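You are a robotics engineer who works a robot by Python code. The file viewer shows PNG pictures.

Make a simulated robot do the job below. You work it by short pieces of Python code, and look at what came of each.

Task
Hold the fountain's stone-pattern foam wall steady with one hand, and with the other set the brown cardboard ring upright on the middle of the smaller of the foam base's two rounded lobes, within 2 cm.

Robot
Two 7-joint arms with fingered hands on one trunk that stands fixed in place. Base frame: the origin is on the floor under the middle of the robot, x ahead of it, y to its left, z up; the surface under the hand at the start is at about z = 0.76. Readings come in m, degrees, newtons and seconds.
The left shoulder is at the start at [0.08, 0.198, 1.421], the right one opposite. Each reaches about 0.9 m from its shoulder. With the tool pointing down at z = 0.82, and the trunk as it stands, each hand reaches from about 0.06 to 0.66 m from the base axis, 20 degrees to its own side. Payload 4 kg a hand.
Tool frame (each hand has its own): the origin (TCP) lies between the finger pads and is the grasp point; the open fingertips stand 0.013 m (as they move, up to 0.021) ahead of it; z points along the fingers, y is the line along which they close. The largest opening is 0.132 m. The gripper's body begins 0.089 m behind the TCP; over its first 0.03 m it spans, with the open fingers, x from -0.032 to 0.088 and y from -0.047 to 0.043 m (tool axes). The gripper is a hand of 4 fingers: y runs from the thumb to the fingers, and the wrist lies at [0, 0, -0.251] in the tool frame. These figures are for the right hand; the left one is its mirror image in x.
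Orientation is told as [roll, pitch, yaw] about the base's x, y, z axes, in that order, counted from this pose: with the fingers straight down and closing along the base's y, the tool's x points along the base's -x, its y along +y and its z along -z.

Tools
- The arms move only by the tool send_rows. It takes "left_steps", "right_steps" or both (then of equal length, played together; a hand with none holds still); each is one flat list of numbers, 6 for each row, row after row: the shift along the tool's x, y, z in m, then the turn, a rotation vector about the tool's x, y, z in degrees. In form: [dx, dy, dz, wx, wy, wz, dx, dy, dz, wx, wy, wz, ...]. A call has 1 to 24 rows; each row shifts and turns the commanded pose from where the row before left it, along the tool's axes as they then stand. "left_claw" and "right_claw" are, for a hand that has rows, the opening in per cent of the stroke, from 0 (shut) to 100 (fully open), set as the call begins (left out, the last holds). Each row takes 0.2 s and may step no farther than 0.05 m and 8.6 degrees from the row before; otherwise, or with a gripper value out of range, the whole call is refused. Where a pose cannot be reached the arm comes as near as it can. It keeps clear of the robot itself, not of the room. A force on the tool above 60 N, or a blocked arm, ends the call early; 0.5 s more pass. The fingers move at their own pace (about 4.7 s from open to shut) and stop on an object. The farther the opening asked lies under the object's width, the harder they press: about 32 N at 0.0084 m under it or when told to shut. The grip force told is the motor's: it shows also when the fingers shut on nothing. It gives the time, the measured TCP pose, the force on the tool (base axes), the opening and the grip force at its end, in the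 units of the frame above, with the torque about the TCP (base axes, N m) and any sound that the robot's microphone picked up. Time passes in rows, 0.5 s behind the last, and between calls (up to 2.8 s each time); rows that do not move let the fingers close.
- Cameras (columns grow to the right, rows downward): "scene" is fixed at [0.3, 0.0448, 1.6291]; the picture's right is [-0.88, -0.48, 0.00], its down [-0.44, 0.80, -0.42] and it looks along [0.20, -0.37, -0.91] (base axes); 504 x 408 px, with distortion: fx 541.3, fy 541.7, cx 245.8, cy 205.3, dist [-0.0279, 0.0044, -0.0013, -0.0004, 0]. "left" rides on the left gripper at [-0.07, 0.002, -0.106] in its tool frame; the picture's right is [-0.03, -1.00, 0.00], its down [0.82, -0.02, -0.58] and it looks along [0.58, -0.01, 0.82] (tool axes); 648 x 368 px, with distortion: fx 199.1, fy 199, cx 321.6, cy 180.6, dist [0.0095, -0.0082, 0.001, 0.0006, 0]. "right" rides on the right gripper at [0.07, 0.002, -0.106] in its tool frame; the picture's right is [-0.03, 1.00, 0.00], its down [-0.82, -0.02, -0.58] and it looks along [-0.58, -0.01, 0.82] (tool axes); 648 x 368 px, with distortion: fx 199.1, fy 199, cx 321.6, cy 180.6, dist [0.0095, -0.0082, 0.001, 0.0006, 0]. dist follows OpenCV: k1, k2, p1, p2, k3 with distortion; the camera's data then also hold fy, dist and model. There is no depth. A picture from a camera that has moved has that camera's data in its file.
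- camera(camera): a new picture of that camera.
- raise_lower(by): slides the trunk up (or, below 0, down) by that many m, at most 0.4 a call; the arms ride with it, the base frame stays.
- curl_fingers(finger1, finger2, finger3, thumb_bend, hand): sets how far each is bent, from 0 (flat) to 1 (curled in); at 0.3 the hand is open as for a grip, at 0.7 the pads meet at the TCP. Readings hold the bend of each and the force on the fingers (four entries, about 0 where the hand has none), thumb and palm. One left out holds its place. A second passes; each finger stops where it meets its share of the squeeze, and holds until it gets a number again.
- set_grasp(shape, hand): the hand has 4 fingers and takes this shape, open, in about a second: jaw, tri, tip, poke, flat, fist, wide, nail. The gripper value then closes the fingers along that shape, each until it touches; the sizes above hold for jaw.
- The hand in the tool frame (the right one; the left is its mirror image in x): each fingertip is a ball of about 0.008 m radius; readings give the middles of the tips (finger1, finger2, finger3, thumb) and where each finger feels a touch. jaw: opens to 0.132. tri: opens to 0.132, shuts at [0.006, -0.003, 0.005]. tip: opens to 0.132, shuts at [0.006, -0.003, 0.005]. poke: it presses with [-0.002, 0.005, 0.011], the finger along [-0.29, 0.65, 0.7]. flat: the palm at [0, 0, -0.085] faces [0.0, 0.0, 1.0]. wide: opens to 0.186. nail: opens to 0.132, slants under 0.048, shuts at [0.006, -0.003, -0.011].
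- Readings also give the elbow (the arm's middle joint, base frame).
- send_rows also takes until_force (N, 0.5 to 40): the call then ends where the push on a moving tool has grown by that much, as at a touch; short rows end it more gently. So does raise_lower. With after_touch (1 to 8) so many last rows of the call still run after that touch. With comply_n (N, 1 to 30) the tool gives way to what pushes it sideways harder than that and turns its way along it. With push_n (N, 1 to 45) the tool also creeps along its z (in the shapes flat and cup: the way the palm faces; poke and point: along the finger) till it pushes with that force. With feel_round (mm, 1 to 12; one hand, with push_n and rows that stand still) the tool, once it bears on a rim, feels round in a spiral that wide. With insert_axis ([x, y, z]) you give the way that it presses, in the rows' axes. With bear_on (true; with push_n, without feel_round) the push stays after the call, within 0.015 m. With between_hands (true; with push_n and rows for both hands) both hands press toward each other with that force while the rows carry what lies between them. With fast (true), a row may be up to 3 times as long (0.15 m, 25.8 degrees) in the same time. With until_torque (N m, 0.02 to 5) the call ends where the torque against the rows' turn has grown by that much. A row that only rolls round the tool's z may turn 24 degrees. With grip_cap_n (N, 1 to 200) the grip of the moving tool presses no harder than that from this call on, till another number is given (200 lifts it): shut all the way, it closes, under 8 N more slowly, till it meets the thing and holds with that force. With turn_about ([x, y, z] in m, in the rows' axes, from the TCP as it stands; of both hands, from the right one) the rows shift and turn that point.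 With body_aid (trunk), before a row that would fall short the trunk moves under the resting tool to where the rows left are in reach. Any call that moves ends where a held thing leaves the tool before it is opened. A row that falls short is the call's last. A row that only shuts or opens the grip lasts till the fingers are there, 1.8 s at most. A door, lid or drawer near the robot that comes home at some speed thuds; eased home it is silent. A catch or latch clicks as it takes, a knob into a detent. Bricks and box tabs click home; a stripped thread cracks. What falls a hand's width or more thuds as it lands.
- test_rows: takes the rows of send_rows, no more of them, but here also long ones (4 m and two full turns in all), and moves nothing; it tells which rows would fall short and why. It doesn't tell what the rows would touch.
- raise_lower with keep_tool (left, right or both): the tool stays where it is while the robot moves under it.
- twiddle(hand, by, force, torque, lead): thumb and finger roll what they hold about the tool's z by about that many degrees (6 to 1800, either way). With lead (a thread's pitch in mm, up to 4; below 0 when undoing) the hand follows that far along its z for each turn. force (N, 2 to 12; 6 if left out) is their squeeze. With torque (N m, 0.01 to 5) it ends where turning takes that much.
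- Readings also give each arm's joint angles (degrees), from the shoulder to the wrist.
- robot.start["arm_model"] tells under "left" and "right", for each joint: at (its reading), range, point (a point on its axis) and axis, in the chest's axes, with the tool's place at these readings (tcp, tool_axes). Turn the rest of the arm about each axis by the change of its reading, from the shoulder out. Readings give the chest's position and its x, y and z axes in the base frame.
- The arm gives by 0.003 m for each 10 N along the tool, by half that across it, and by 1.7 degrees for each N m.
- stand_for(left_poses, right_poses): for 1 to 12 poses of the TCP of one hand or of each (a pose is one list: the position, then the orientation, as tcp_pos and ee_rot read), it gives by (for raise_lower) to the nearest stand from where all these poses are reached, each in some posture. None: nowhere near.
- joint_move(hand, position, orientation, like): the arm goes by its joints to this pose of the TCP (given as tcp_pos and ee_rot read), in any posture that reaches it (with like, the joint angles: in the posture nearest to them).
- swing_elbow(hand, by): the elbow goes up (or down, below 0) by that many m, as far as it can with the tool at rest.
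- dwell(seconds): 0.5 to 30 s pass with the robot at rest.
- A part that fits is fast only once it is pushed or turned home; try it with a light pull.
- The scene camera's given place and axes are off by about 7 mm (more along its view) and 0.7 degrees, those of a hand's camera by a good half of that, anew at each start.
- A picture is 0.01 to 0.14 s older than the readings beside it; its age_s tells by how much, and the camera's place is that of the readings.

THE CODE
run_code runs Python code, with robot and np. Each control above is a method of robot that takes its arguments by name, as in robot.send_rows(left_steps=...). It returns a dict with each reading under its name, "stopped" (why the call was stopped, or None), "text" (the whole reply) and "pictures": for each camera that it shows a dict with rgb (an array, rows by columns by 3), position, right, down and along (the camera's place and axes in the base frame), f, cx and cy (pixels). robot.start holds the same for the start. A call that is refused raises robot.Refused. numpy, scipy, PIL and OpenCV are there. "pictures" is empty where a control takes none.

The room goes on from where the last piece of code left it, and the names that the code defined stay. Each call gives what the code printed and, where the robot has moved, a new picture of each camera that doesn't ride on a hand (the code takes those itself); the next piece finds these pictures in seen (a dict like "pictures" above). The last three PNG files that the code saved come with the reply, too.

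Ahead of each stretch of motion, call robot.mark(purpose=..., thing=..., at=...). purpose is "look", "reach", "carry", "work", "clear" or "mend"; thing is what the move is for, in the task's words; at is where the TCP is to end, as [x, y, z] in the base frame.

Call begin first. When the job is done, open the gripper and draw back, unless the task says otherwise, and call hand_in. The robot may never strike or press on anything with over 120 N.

Request:
begin()

```text
The code runs in /workdir/runs/start0.
time_s: 0.0
left_tcp_pos: [0.3184, 0.0103, 0.9915]
left_ee_rot: [0.0, 0.0, 0.0]
left_ft_force: [0.4, -0.6, 0.0]
left_torque: [-0.02, 0.02, 0.03]
left_grip_width: 0.1318
left_grasp_force: 0.0
left_shape: jaw
left_bend: [0.3, 0.3, 0.3, 0.3]
left_finger forces: [0.1, 0.1, 0.0, 0.0, 0.0, 0.0]
left_fingertips: [[-0.0175, 0.0738, 0.0053], [0.0191, 0.0735, 0.0049], [0.0179, -0.0751, 0.0054], [-0.0179, -0.0744, 0.0046]]
left_joint angles: [-38.2, -36.1, 62.8, 87.4, 117.1, 151.3, -114.7]
left_elbow: [0.0875, 0.1909, 1.1501]
right_tcp_pos: [0.3036, -0.3447, 0.993]
right_ee_rot: [0.1, 0.0, -0.1]
right_ft_force: [0.2, 0.1, -0.3]
right_torque: [0.01, -0.03, 0.03]
right_grip_width: 0.1319
right_grasp_force: 0.1
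right_shape: jaw
right_bend: [0.3, 0.3, 0.3, 0.3]
right_finger forces: [0.0, 0.1, 0.1, 0.0, 0.0, 0.0]
right_fingertips: [[0.0183, 0.0745, 0.0046], [-0.018, 0.0746, 0.0048], [-0.0182, -0.0741, 0.005], [0.0182, -0.0735, 0.0046]]
right_joint angles: [33.4, -42.4, 60.7, 96.2, 116.0, 152.6, -7.4]
right_elbow: [0.055, -0.1839, 1.1452]
trunk travel left (down, up): [-0.831, 0.009]
chest position: [0.0011, -0.0007, 1.4214]
chest axes: [[1.0, -0.0002, -0.0008], [0.0002, 1.0, 0.0005], [0.0008, -0.0005, 1.0]]
at 0 s; pictures: scene
```

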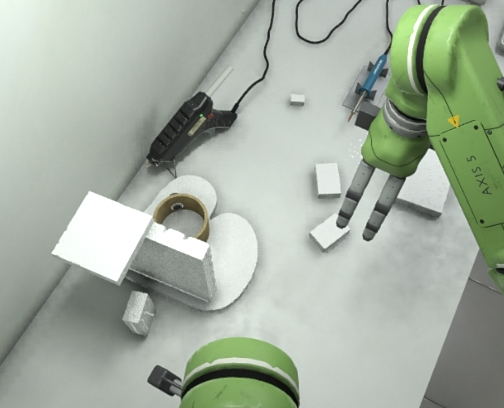

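```python
from PIL import Image
import cv2, json
print(robot.start.keys())
P={}
for c in ['scene','left','right']:
    r=robot.camera(camera=c)
    p=r['pictures'][c]; P[c]=p
    print(c,{k:v for k,v in p.items() if k!='rgb'})
    im=Image.fromarray(p['rgb'])
    s=3 if c=='scene' else 2
    im.resize((im.width*s,im.height*s),Image.BICUBIC).save(f'{c}0.png')
print(robot.start['arm_model'])
```

```text
dict_keys(['stopped', 'text', 'time_s', 'left_tcp_pos', 'left_ee_rot', 'left_ft_force', 'left_torque', 'left_grip_width', 'left_grasp_force', 'left_shape', 'left_bend', 'left_finger forces', 'left_fingertips', 'left_joint angles', 'left_elbow', 'right_tcp_pos', 'right_ee_rot', 'right_ft_force', 'right_torque', 'right_grip_width', 'right_grasp_force', 'right_shape', 'right_bend', 'right_finger forces', 'right_fingertips', 'right_joint angles', 'right_elbow', 'trunk travel left (down, up)', 'chest position', 'chest axes', 'pictures', 'arm_model'])
scene {'position': array([0.3   , 0.0448, 1.6291]), 'right': array([-0.8761, -0.4821,  0.    ]), 'down': array([-0.4375,  0.7952, -0.4198]), 'along': array([ 0.2024, -0.3678, -0.9076]), 'f': 541.3, 'cx': 245.8, 'cy': 205.3, 'fy': 541.7, 'dist': array([-0.0279,  0.0044, -0.0013, -0.0004,  0.    ]), 'model': 'radial', 'age_s': 0.049}
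left {'position': array([0.3871, 0.011 , 1.0966]), 'right': array([ 2.490e-02, -9.997e-01,  4.000e-04]), 'down': array([-0.8155, -0.02  ,  0.5783]), 'along': array([-0.5781, -0.0148, -0.8158]), 'f': 199.1, 'cx': 321.6, 'cy': 180.6, 'fy': 199.0, 'dist': array([ 0.0095, -0.0082,  0.001 ,  0.0006,  0.    ]), 'model': 'radial', 'age_s': 0.026}
right {'position': array([ 0.2329, -0.3435,  1.0978]), 'right': array([ 2.590e-02,  9.997e-01, -5.000e-04]), 'down': array([ 0.816 , -0.0209,  0.5777]), 'along': array([ 0.5775, -0.0154, -0.8162]), 'f': 199.1, 'cx': 321.6, 'cy': 180.6, 'fy': 199.0, 'dist': array([ 0.0095, -0.0082,  0.001 ,  0.0006,  0.    ]), 'model': 'radial', 'age_s': 0.026}
{'left': {'at': [-38.24, -36.13, 62.75, 87.43, 117.12, 151.28, -114.65], 'range': [[-107.0, 107.0], [-66.0, 124.0], [-26.0, 95.0], [2.0, 147.0], [-164.0, 164.0], [-164.0, 164.0], [-172.0, 172.0]], 'point': [[0.0788, 0.1983, 0.1002], [0.0789, 0.1982, 0.0001], [0.0012, 0.2594, -0.1356], [0.0858, 0.1929, -0.2695], [0.1673, 0.1286, -0.2625], [0.3161, 0.0114, -0.1778], [0.3161, 0.0113, -0.2478]], 'axis': [[-0.0008, 0.0005, 1.0], [-0.6189, -0.7854, -0.0001], [-0.6189, -0.7854, -0.0001], [-0.6189, -0.7854, -0.0001], [-0.7169, 0.565, -0.4085], [-0.3615, 0.7874, 0.4992], [-0.0008, 0.0008, 1.0]], 'slides': [False, False, False, False, False, False, False], 'tcp': [0.3163, 0.0111, -0.4291], 'tool_axes': [[-1.0, 0.0001, -0.0008], [0.0001, 1.0, -0.0008], [0.0008, -0.0008, -1.0]]}, 'right': {'at': [33.41, -42.37, 60.74, 96.19, 116.0, 152.55, -7.39], 'range': [[-107.0, 107.0], [-66.0, 124.0], [-26.0, 95.0], [2.0, 147.0], [-164.0, 164.0], [-164.0, 164.0], [-172.0, 172.0]], 'point': [[0.0788, -0.1968, 0.1003], [0.0789, -0.1968, 0.0003], [-0.0155, -0.1346, -0.1239], [0.0574, -0.1826, -0.2718], [0.144, -0.2398, -0.2639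], [0.3015, -0.3436, -0.1775], [0.3015, -0.3437, -0.2475]], 'axis': [[0.0008, -0.0005, -1.0], [-0.5507, -0.8347, 0.0], [-0.5507, -0.8347, 0.0], [-0.5507, -0.8347, 0.0], [0.7589, -0.5006, 0.4165], [0.8592, -0.112, -0.4992], [0.001, -0.001, -1.0]], 'slides': [False, False, False, False, False, False, False], 'tcp': [0.3017, -0.3439, -0.4289], 'tool_axes': [[-1.0, 0.0001, -0.001], [0.0001, 1.0, -0.001], [0.001, -0.001, -1.0]]}}
at 0 s; pictures: scene0.png, left0.png, right0.png
```

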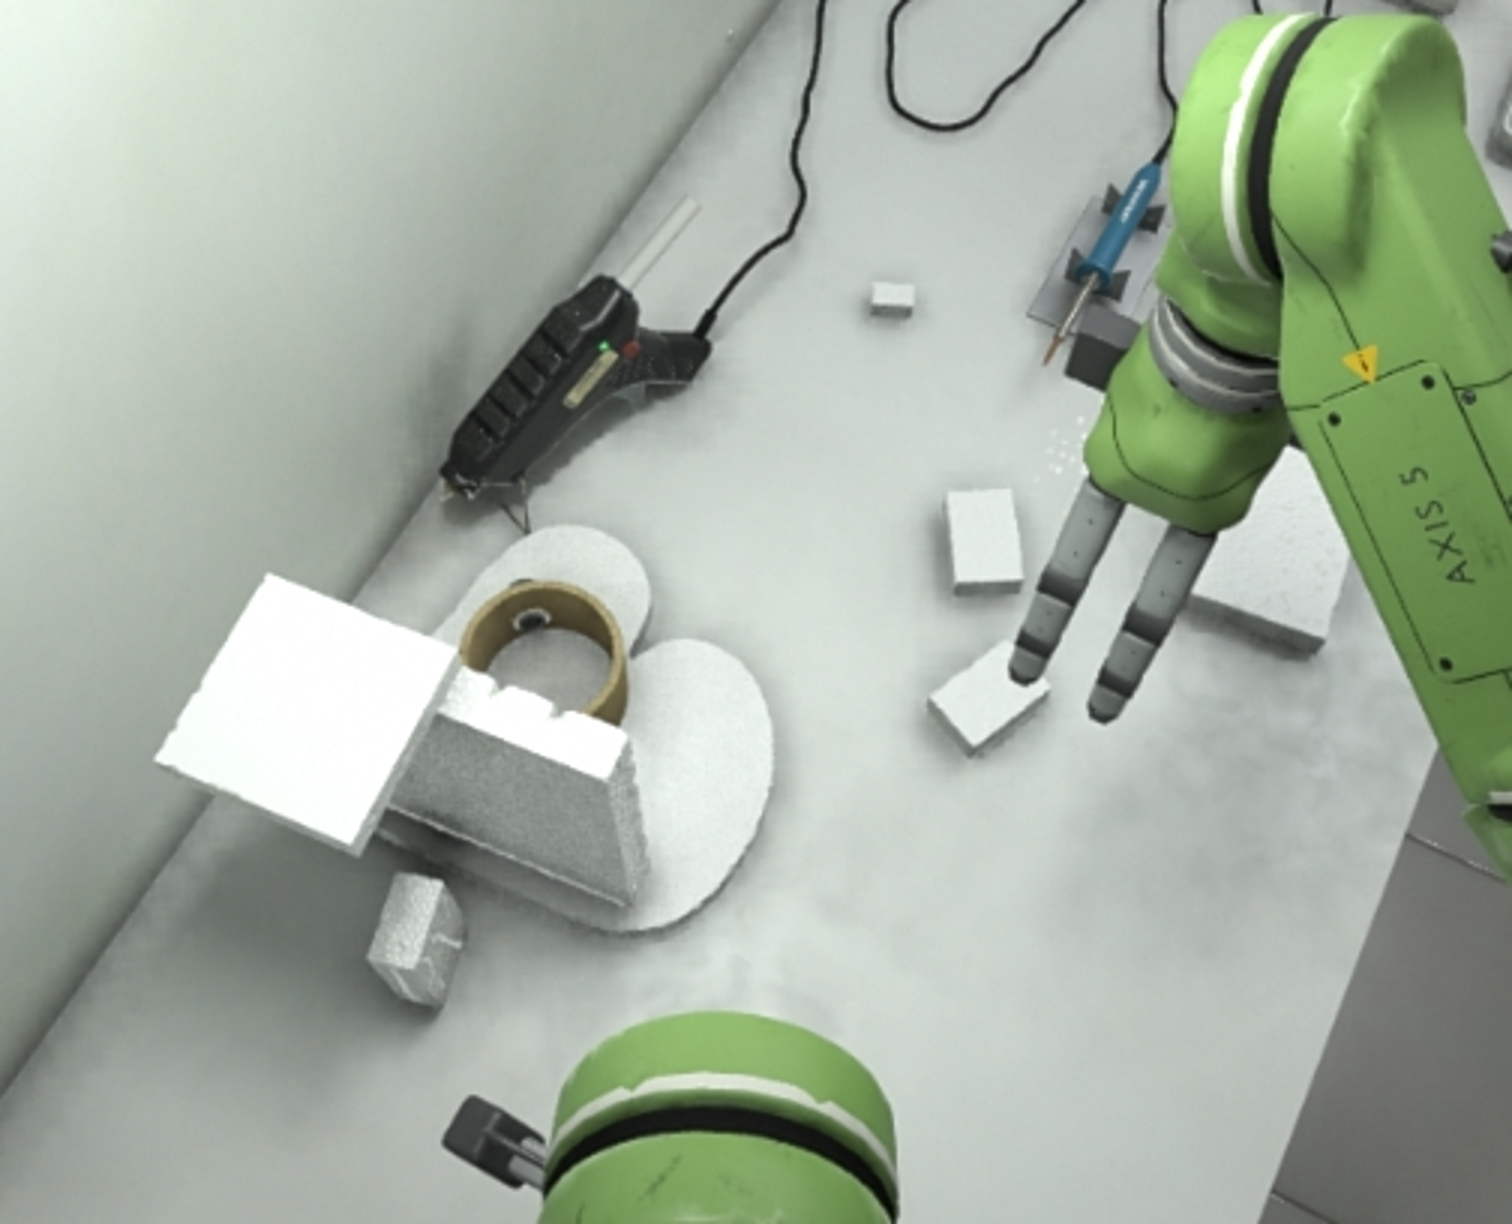

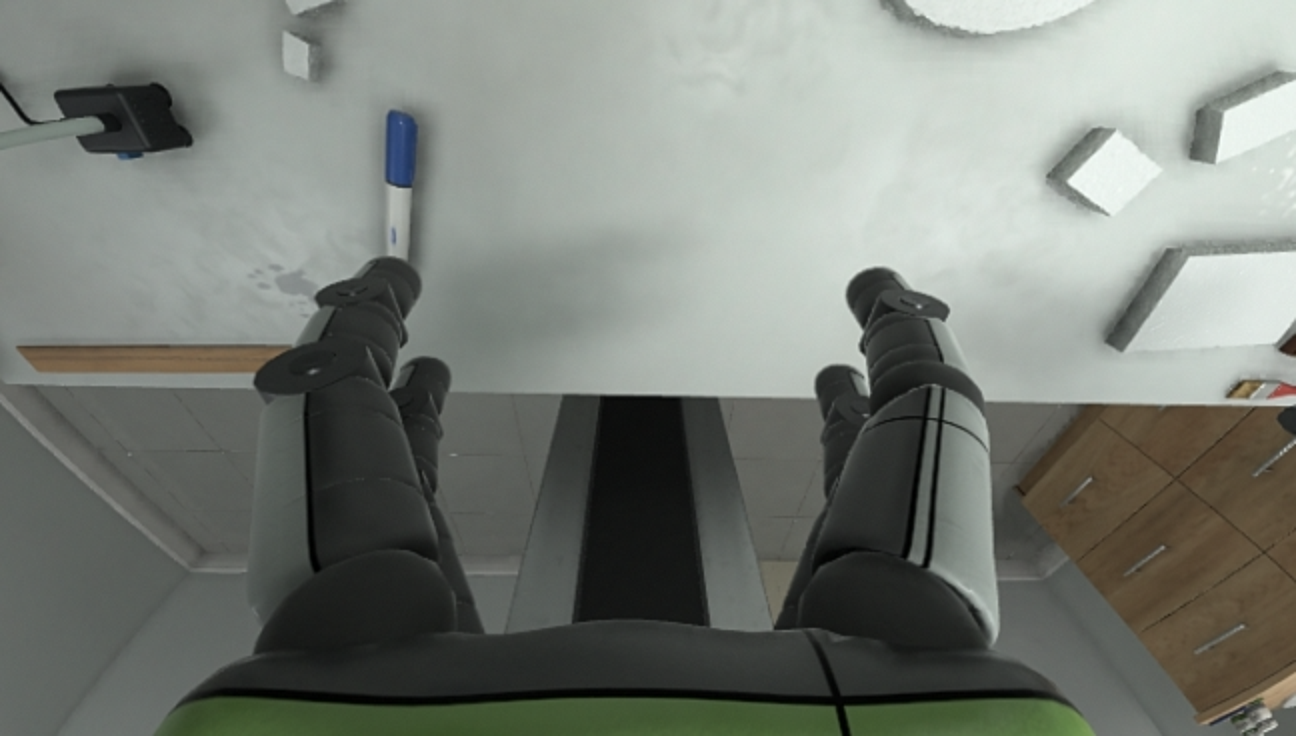

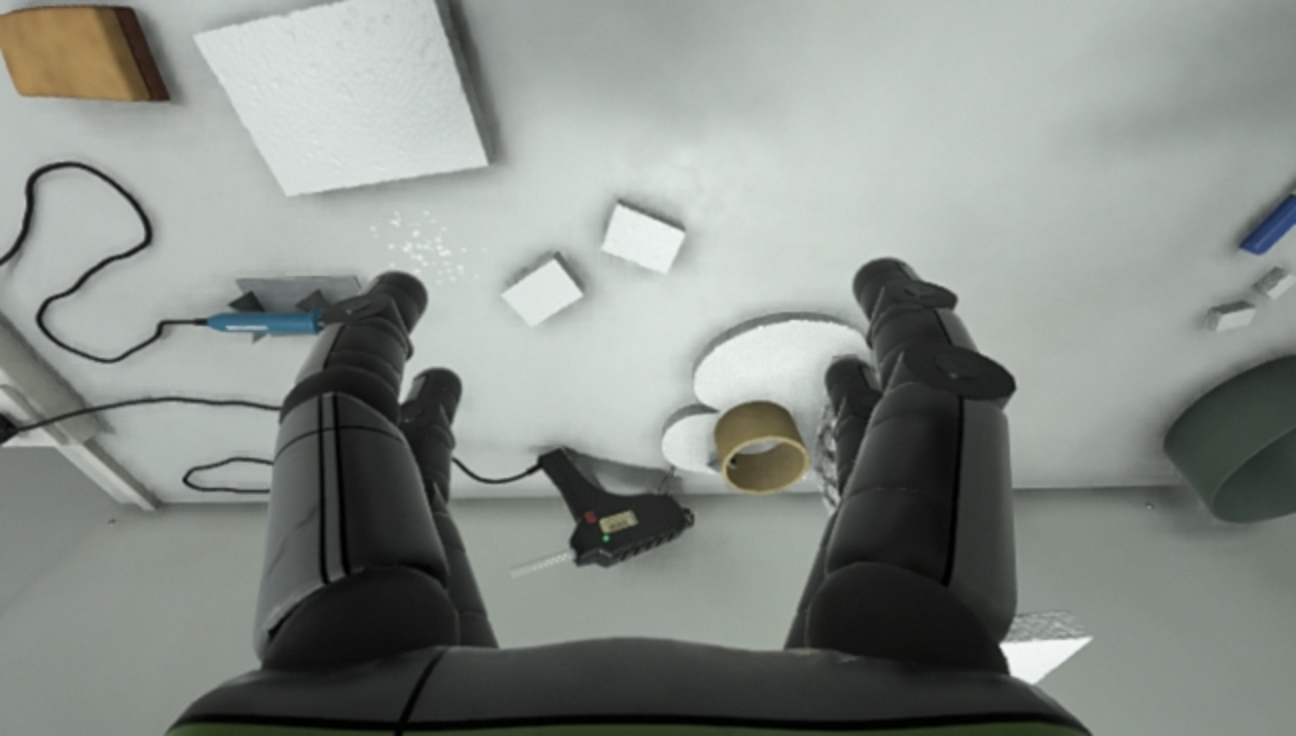

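```python
def avg(c,n=8):
    ims=[]
    for i in range(n):
        p=robot.camera(camera=c)['pictures'][c]; ims.append(p['rgb'].astype(float))
    p=dict(p); p['rgb']=np.clip(np.mean(ims,0),0,255).astype(np.uint8); return p
S=avg('scene'); R0=avg('right'); L0=avg('left')
from PIL import ImageDraw
def crop(p,x0,y0,x1,y1,s,name,grid=10,gamma=1.0,pts=None):
    a=p['rgb'][y0:y1,x0:x1].astype(float)/255
    a=(a**gamma*255).astype(np.uint8)
    im=Image.fromarray(a).resize(((x1-x0)*s,(y1-y0)*s),Image.BICUBIC)
    d=ImageDraw.Draw(im)
    if grid:
      for x in range((x0//grid+1)*grid,x1,grid):
        X=(x-x0+.5)*s; d.line([X,0,X,8],fill=(255,0,0)); d.text((X+2,8),str(x),fill=(255,0,0))
        for y in range((y0//grid+1)*grid,y1,grid):
            Y=(y-y0+.5)*s; d.ellipse([X-1,Y-1,X+1,Y+1],fill=(255,0,0))
      for y in range((y0//grid+1)*grid,y1,grid):
        Y=(y-y0+.5)*s; d.line([0,Y,8,Y],fill=(255,0,0)); d.text((10,Y-5),str(y),fill=(255,0,0))
    if pts is not None:
        for col,pp in pts:
            for u,v in pp:
                X=(u-x0+.5)*s;Y=(v-y0+.5)*s; d.ellipse([X-1.5,Y-1.5,X+1.5,Y+1.5],fill=col)
    im.save(name)
def KD(p):
    return np.array([[p['f'],0,p['cx']],[0,p.get('fy',p['f']),p['cy']],[0,0,1]]),np.array(p['dist'],float)
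def ray(p,u,v):
    K,D=KD(p); x,y=cv2.undistortPoints(np.array([[[u,v]]],float),K,D)[0,0]
    d=x*np.array(p['right'])+y*np.array(p['down'])+np.array(p['along']); return np.array(p['position']),d/np.linalg.norm(d)
def onz(p,u,v,z):
    o,d=ray(p,u,v); return o+d*(z-o[2])/d[2]
def proj(p,X):
    X=np.atleast_2d(X)-p['position']; c=np.stack([X@p['right'],X@p['down'],X@p['along']],1)
    K,D=KD(p); return cv2.projectPoints(c,np.zeros(3),np.zeros(3),K,D)[0][:,0]
def tri(*obs):
    A=np.zeros((3,3));b=np.zeros(3);rs=[]
    for p,u,v in obs:
        o,d=ray(p,u,v);M=np.eye(3)-np.outer(d,d);A+=M;b+=M@o;rs.append((o,M))
    X=np.linalg.solve(A,b);return X,[np.linalg.norm(M@(X-o)) for o,M in rs]
np.set_printoptions(precision=4,suppress=True)
crop(S,40,150,280,345,6,'a.png',gamma=1.5)
crop(R0,310,140,450,270,9,'b.png',gamma=1.2)
crop(R0,480,280,570,368,9,'c.png',gamma=1.2)
```

```text
at 0 s; pictures: a.png, b.png, c.png
```

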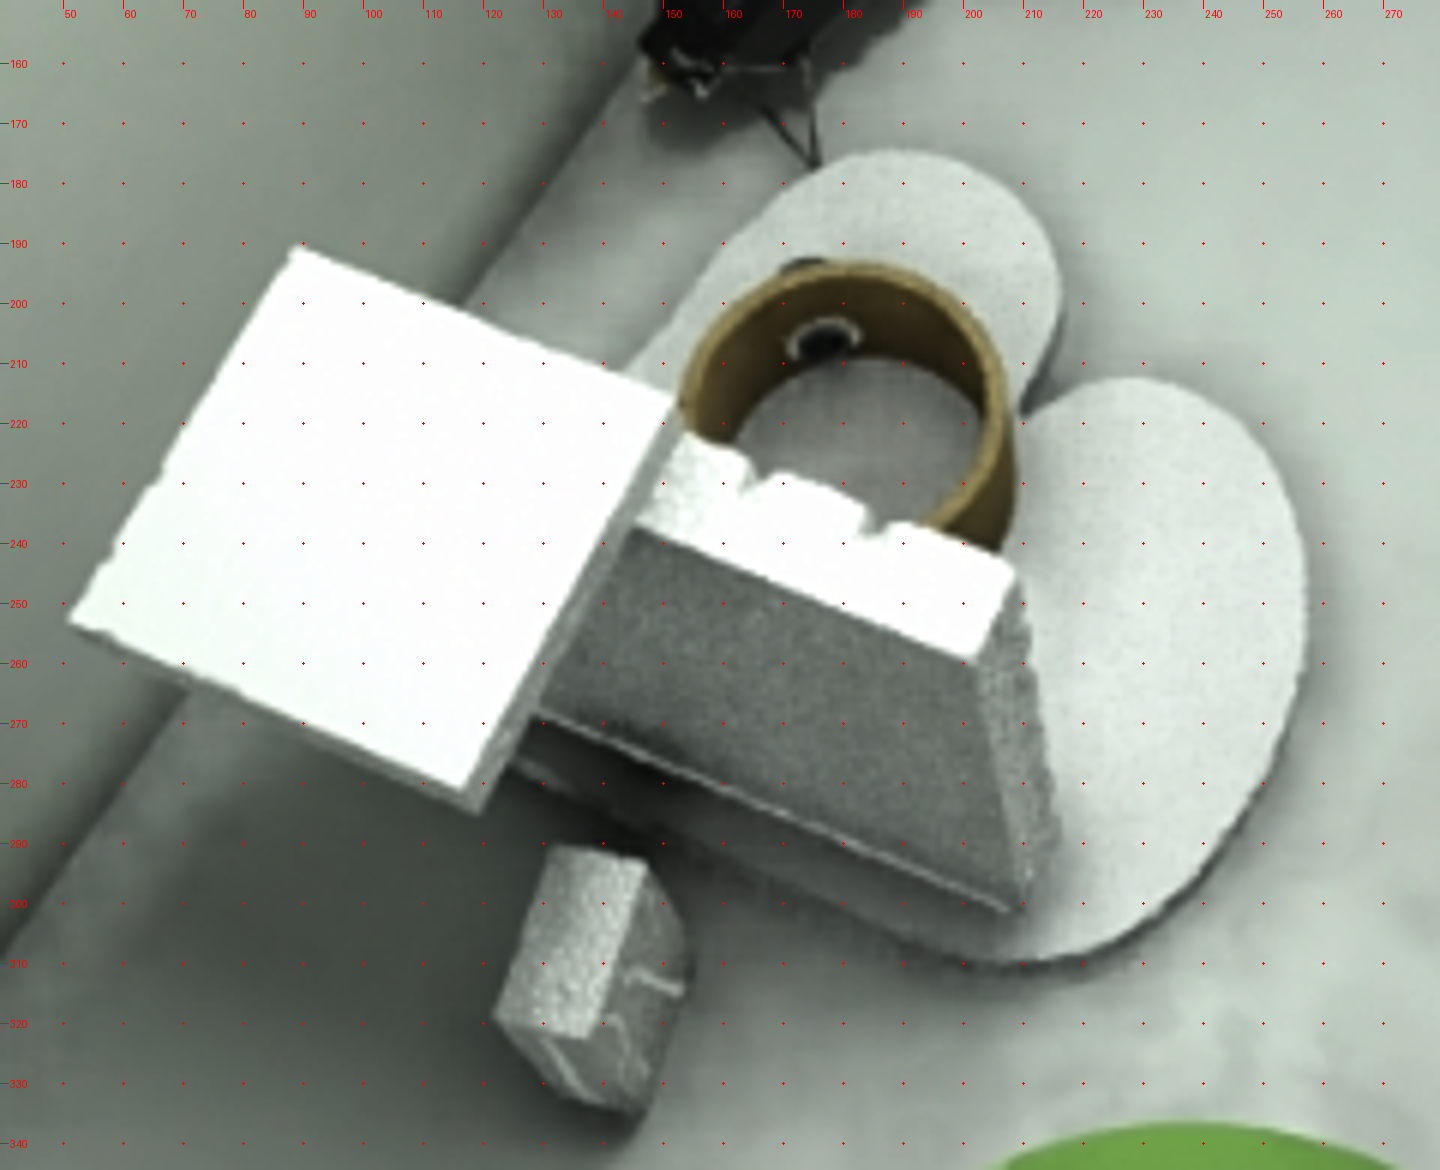

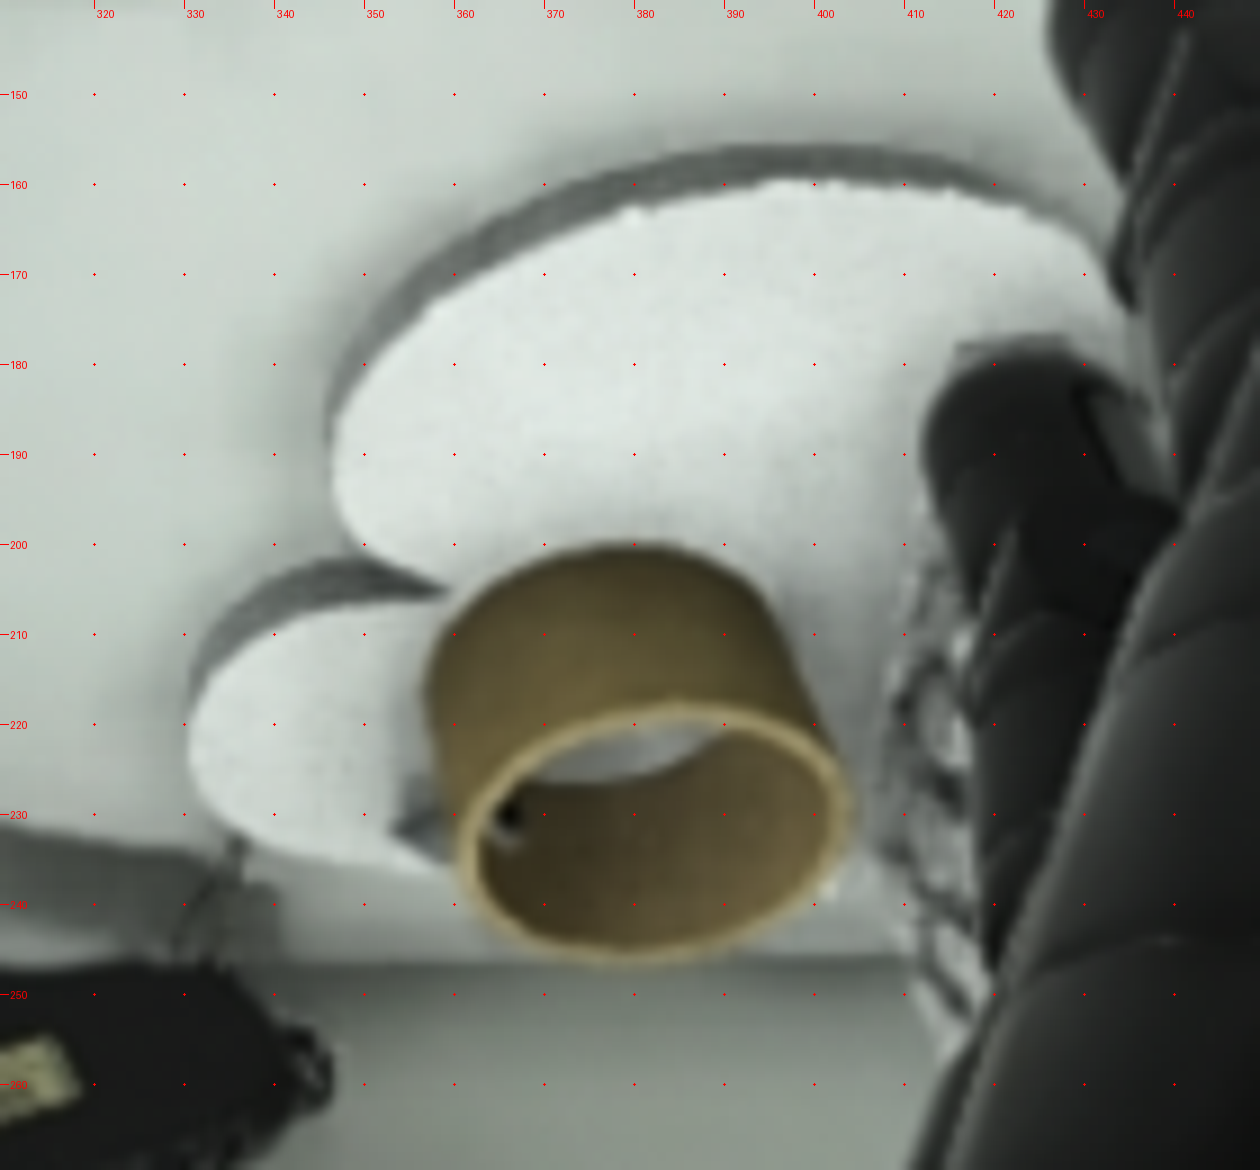

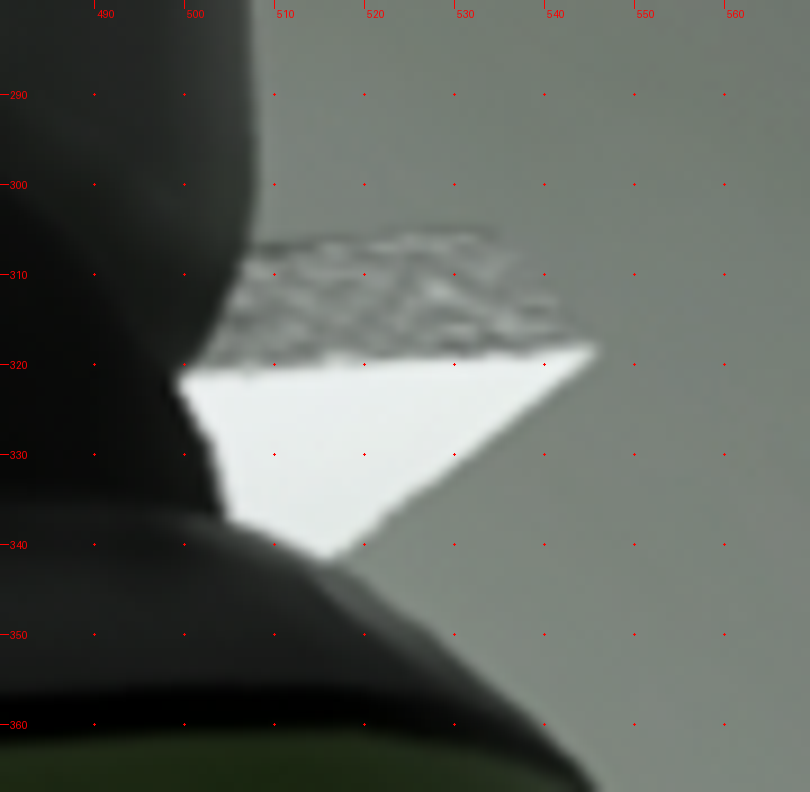

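```python
print('notch',tri((S,209.5,219),(R0,359.5,205.5)))
print('roof near-right',tri((S,152,215.5),(R0,499,321.5)))
print('roof near-left',tri((S,116.3,281.2),(R0,546,318)))
for n,uv in dict(a=(89,190.5),b=(152,215.5),c=(116.3,281.2),d=(51,252.5)).items():
    print(n,[onz(S,*uv,z) for z in (1.0,1.02)])
from scipy.optimize import least_squares
# ring top outer rim
sp=[(152.3,216),(155,207.5),(160,201.5),(170,195),(182,192.7),(192,195),(200,200.5),(205,208),(207,218),(205.5,227),(200,234.5)]
rp=[(360.5,233),(363,226.5),(370,221),(378,218.3),(386,217.5),(394,219),(400,222.5),(404,229),(402,236),(397,241),(390,245),(380,247),(370,245.5),(363,240)]
def res(x):
    return [np.linalg.norm(onz(p,*q,x[2])[:2]-x[:2])-x[3] for p,qq in((S,sp),(R0,rp)) for q in qq]
f=least_squares(res,[.55,-.2,.82,.04]);print('ring',f.x,np.abs(f.fun).max())
for zb in (.77,.775,.78):
    print(zb,'wall base',onz(S,208,301.5,zb),onz(S,128,268,zb),onz(S,216,288,zb))
    print(' ring bottom',onz(S,184,209,zb),onz(R0,379,200,zb),onz(R0,356.7,216,zb))
for z in (.88,.9,.92,.94): print(z,onz(S,201.5,259.5,z),onz(S,209,244.5,z),onz(S,145.5,236.5,z),onz(S,153.5,221.5,z))
def ortho(p,z,x0=.35,x1=.75,y0=-.45,y1=.05,s=2400):
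    xs=np.arange(x1,x0,-1/s);ys=np.arange(y1,y0,-1/s)
    Y,X=np.meshgrid(ys,xs);uv=proj(p,np.stack([X.ravel(),Y.ravel(),np.full(X.size,z)],1)).astype(np.float32).reshape(*X.shape,2)
    im=Image.fromarray(cv2.remap(p['rgb'],uv[...,0],uv[...,1],cv2.INTER_CUBIC));d=ImageDraw.Draw(im)
    for x in np.arange(np.ceil(x0*50)/50,x1,.02):
        d.text((2,(x1-x)*s-5),f'{x:.2f}',fill=(255,0,0))
        for y in np.arange(np.ceil(y0*50)/50,y1,.02):
            u,v=(y1-y)*s,(x1-x)*s;d.ellipse([u-1.2,v-1.2,u+1.2,v+1.2],fill=(255,0,0))
    for y in np.arange(np.ceil(y0*50)/50,y1,.02): d.text(((y1-y)*s-12,2),f'{y:.2f}',fill=(255,0,0))
    return im
ortho(S,.775).save('a.png');ortho(R0,.775).save('b.png')
```

```text
notch (array([ 0.5425, -0.2605,  0.7547]), [np.float64(0.006101695102921313), np.float64(0.006101695102921253)])
roof near-right (array([ 0.5318, -0.1342,  0.9991]), [np.float64(0.008012116762070708), np.float64(0.008012116762070797)])
roof near-left (array([ 0.537 , -0.0516,  0.987 ]), [np.float64(0.004606270806720887), np.float64(0.004606270806721074)])
a [array([ 0.629 , -0.1304,  1.    ]), array([ 0.6185, -0.1248,  1.02  ])]
b [array([ 0.5378, -0.1402,  1.    ]), array([ 0.5302, -0.1343,  1.02  ])]
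c [array([ 0.5284, -0.0466,  1.    ]), array([ 0.5212, -0.0437,  1.02  ])]
d [array([ 0.6201, -0.0378,  1.    ]), array([ 0.6099, -0.0352,  1.02  ])]
ring [ 0.569  -0.2204  0.816   0.0445] 0.007232623080924282
0.77 wall base [ 0.4625 -0.1237  0.77  ] [ 0.6078 -0.1083  0.77  ] [ 0.4625 -0.1494  0.77  ]
 ring bottom [ 0.5826 -0.2452  0.77  ] [ 0.5194 -0.2269  0.77  ] [ 0.5668 -0.2714  0.77  ]
0.775 wall base [ 0.4616 -0.1227  0.775 ] [ 0.606  -0.1074  0.775 ] [ 0.4615 -0.1483  0.775 ]
 ring bottom [ 0.5809 -0.2435  0.775 ] [ 0.515  -0.2287  0.775 ] [ 0.5617 -0.2725  0.775 ]
0.78 wall base [ 0.4606 -0.1217  0.78  ] [ 0.6042 -0.1065  0.78  ] [ 0.4606 -0.1471  0.78  ]
 ring bottom [ 0.5793 -0.2418  0.78  ] [ 0.5106 -0.2305  0.78  ] [ 0.5566 -0.2736  0.78  ]
0.88 [ 0.4817 -0.1514  0.88  ] [ 0.4839 -0.1768  0.88  ] [ 0.573  -0.1421  0.88  ] [ 0.5758 -0.1682  0.88  ]
0.9 [ 0.4768 -0.1461  0.9   ] [ 0.479  -0.1708  0.9   ] [ 0.5658 -0.1371  0.9   ] [ 0.5684 -0.1626  0.9   ]
0.92 [ 0.472  -0.1409  0.92  ] [ 0.4741 -0.1649  0.92  ] [ 0.5585 -0.1321  0.92  ] [ 0.5611 -0.1569  0.92  ]
0.94 [ 0.4671 -0.1357  0.94  ] [ 0.4692 -0.159   0.94  ] [ 0.5512 -0.1271  0.94  ] [ 0.5537 -0.1512  0.94  ]
at 0 s; pictures: a.png, b.png
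```

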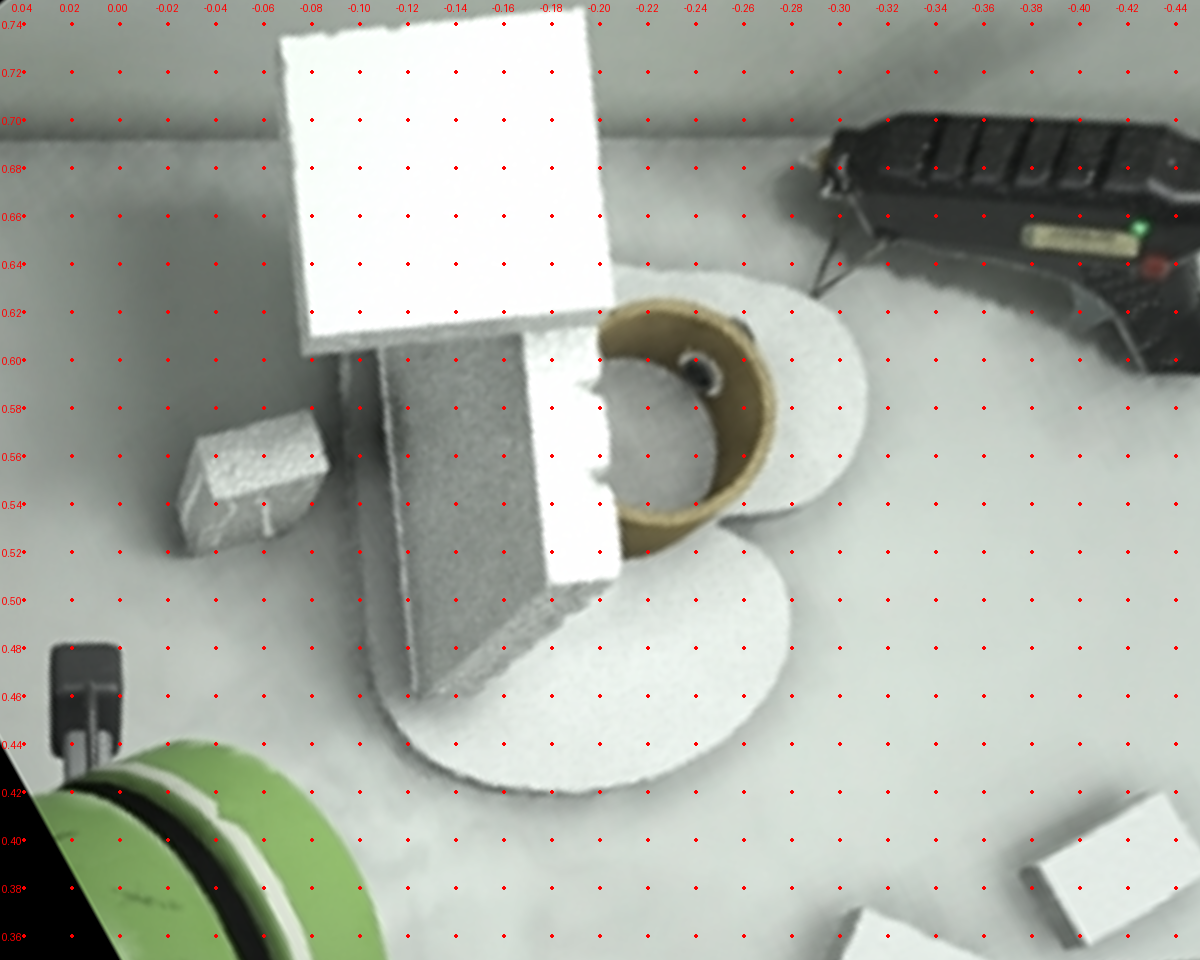

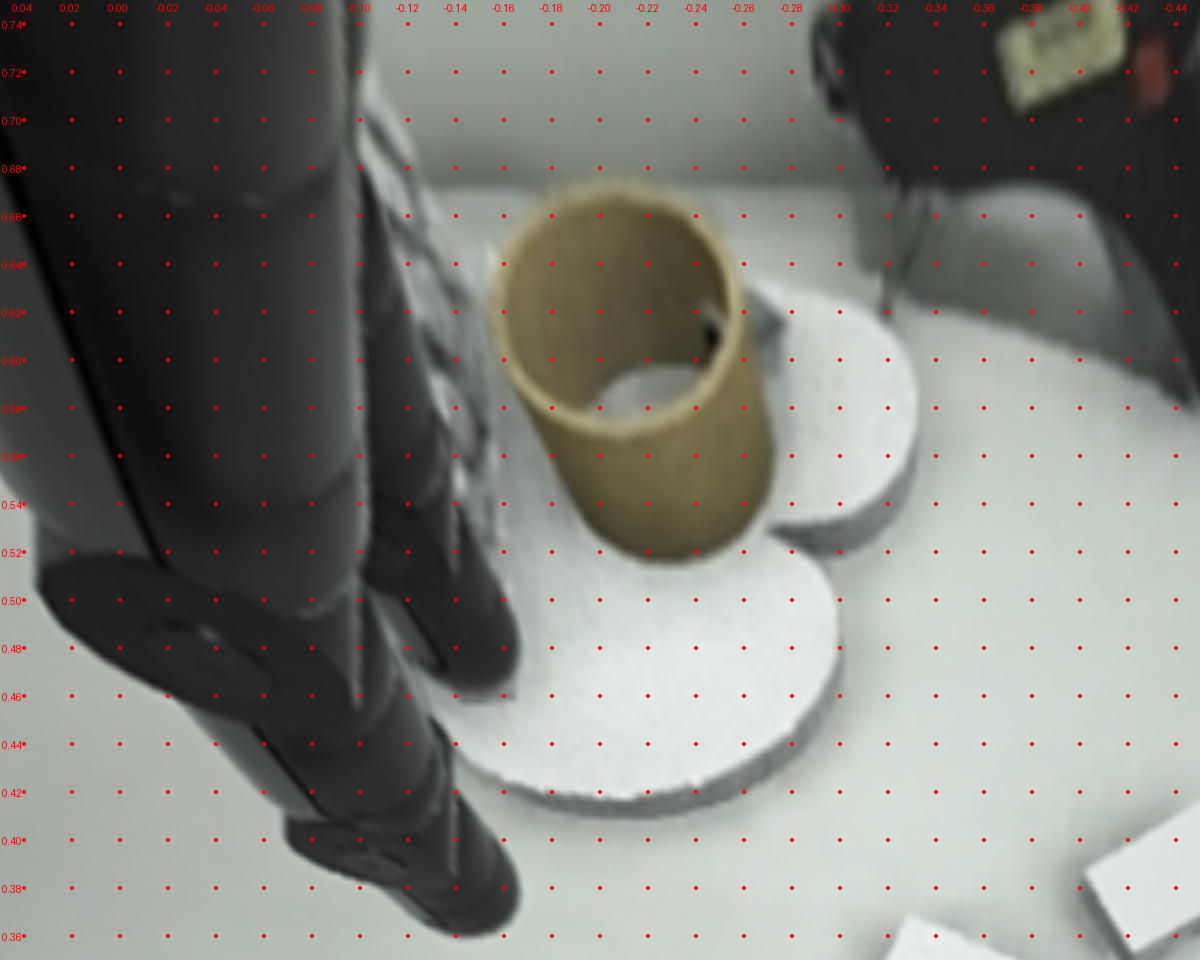

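```python
crop(S,280,85,460,260,7,'a.png',gamma=1.5)
crop(R0,80,0,360,200,5,'b.png',gamma=1.5)
crop(L0,400,0,648,210,6,'c.png',gamma=1.5)
```

```text
at 0 s; pictures: a.png, b.png, c.png
```

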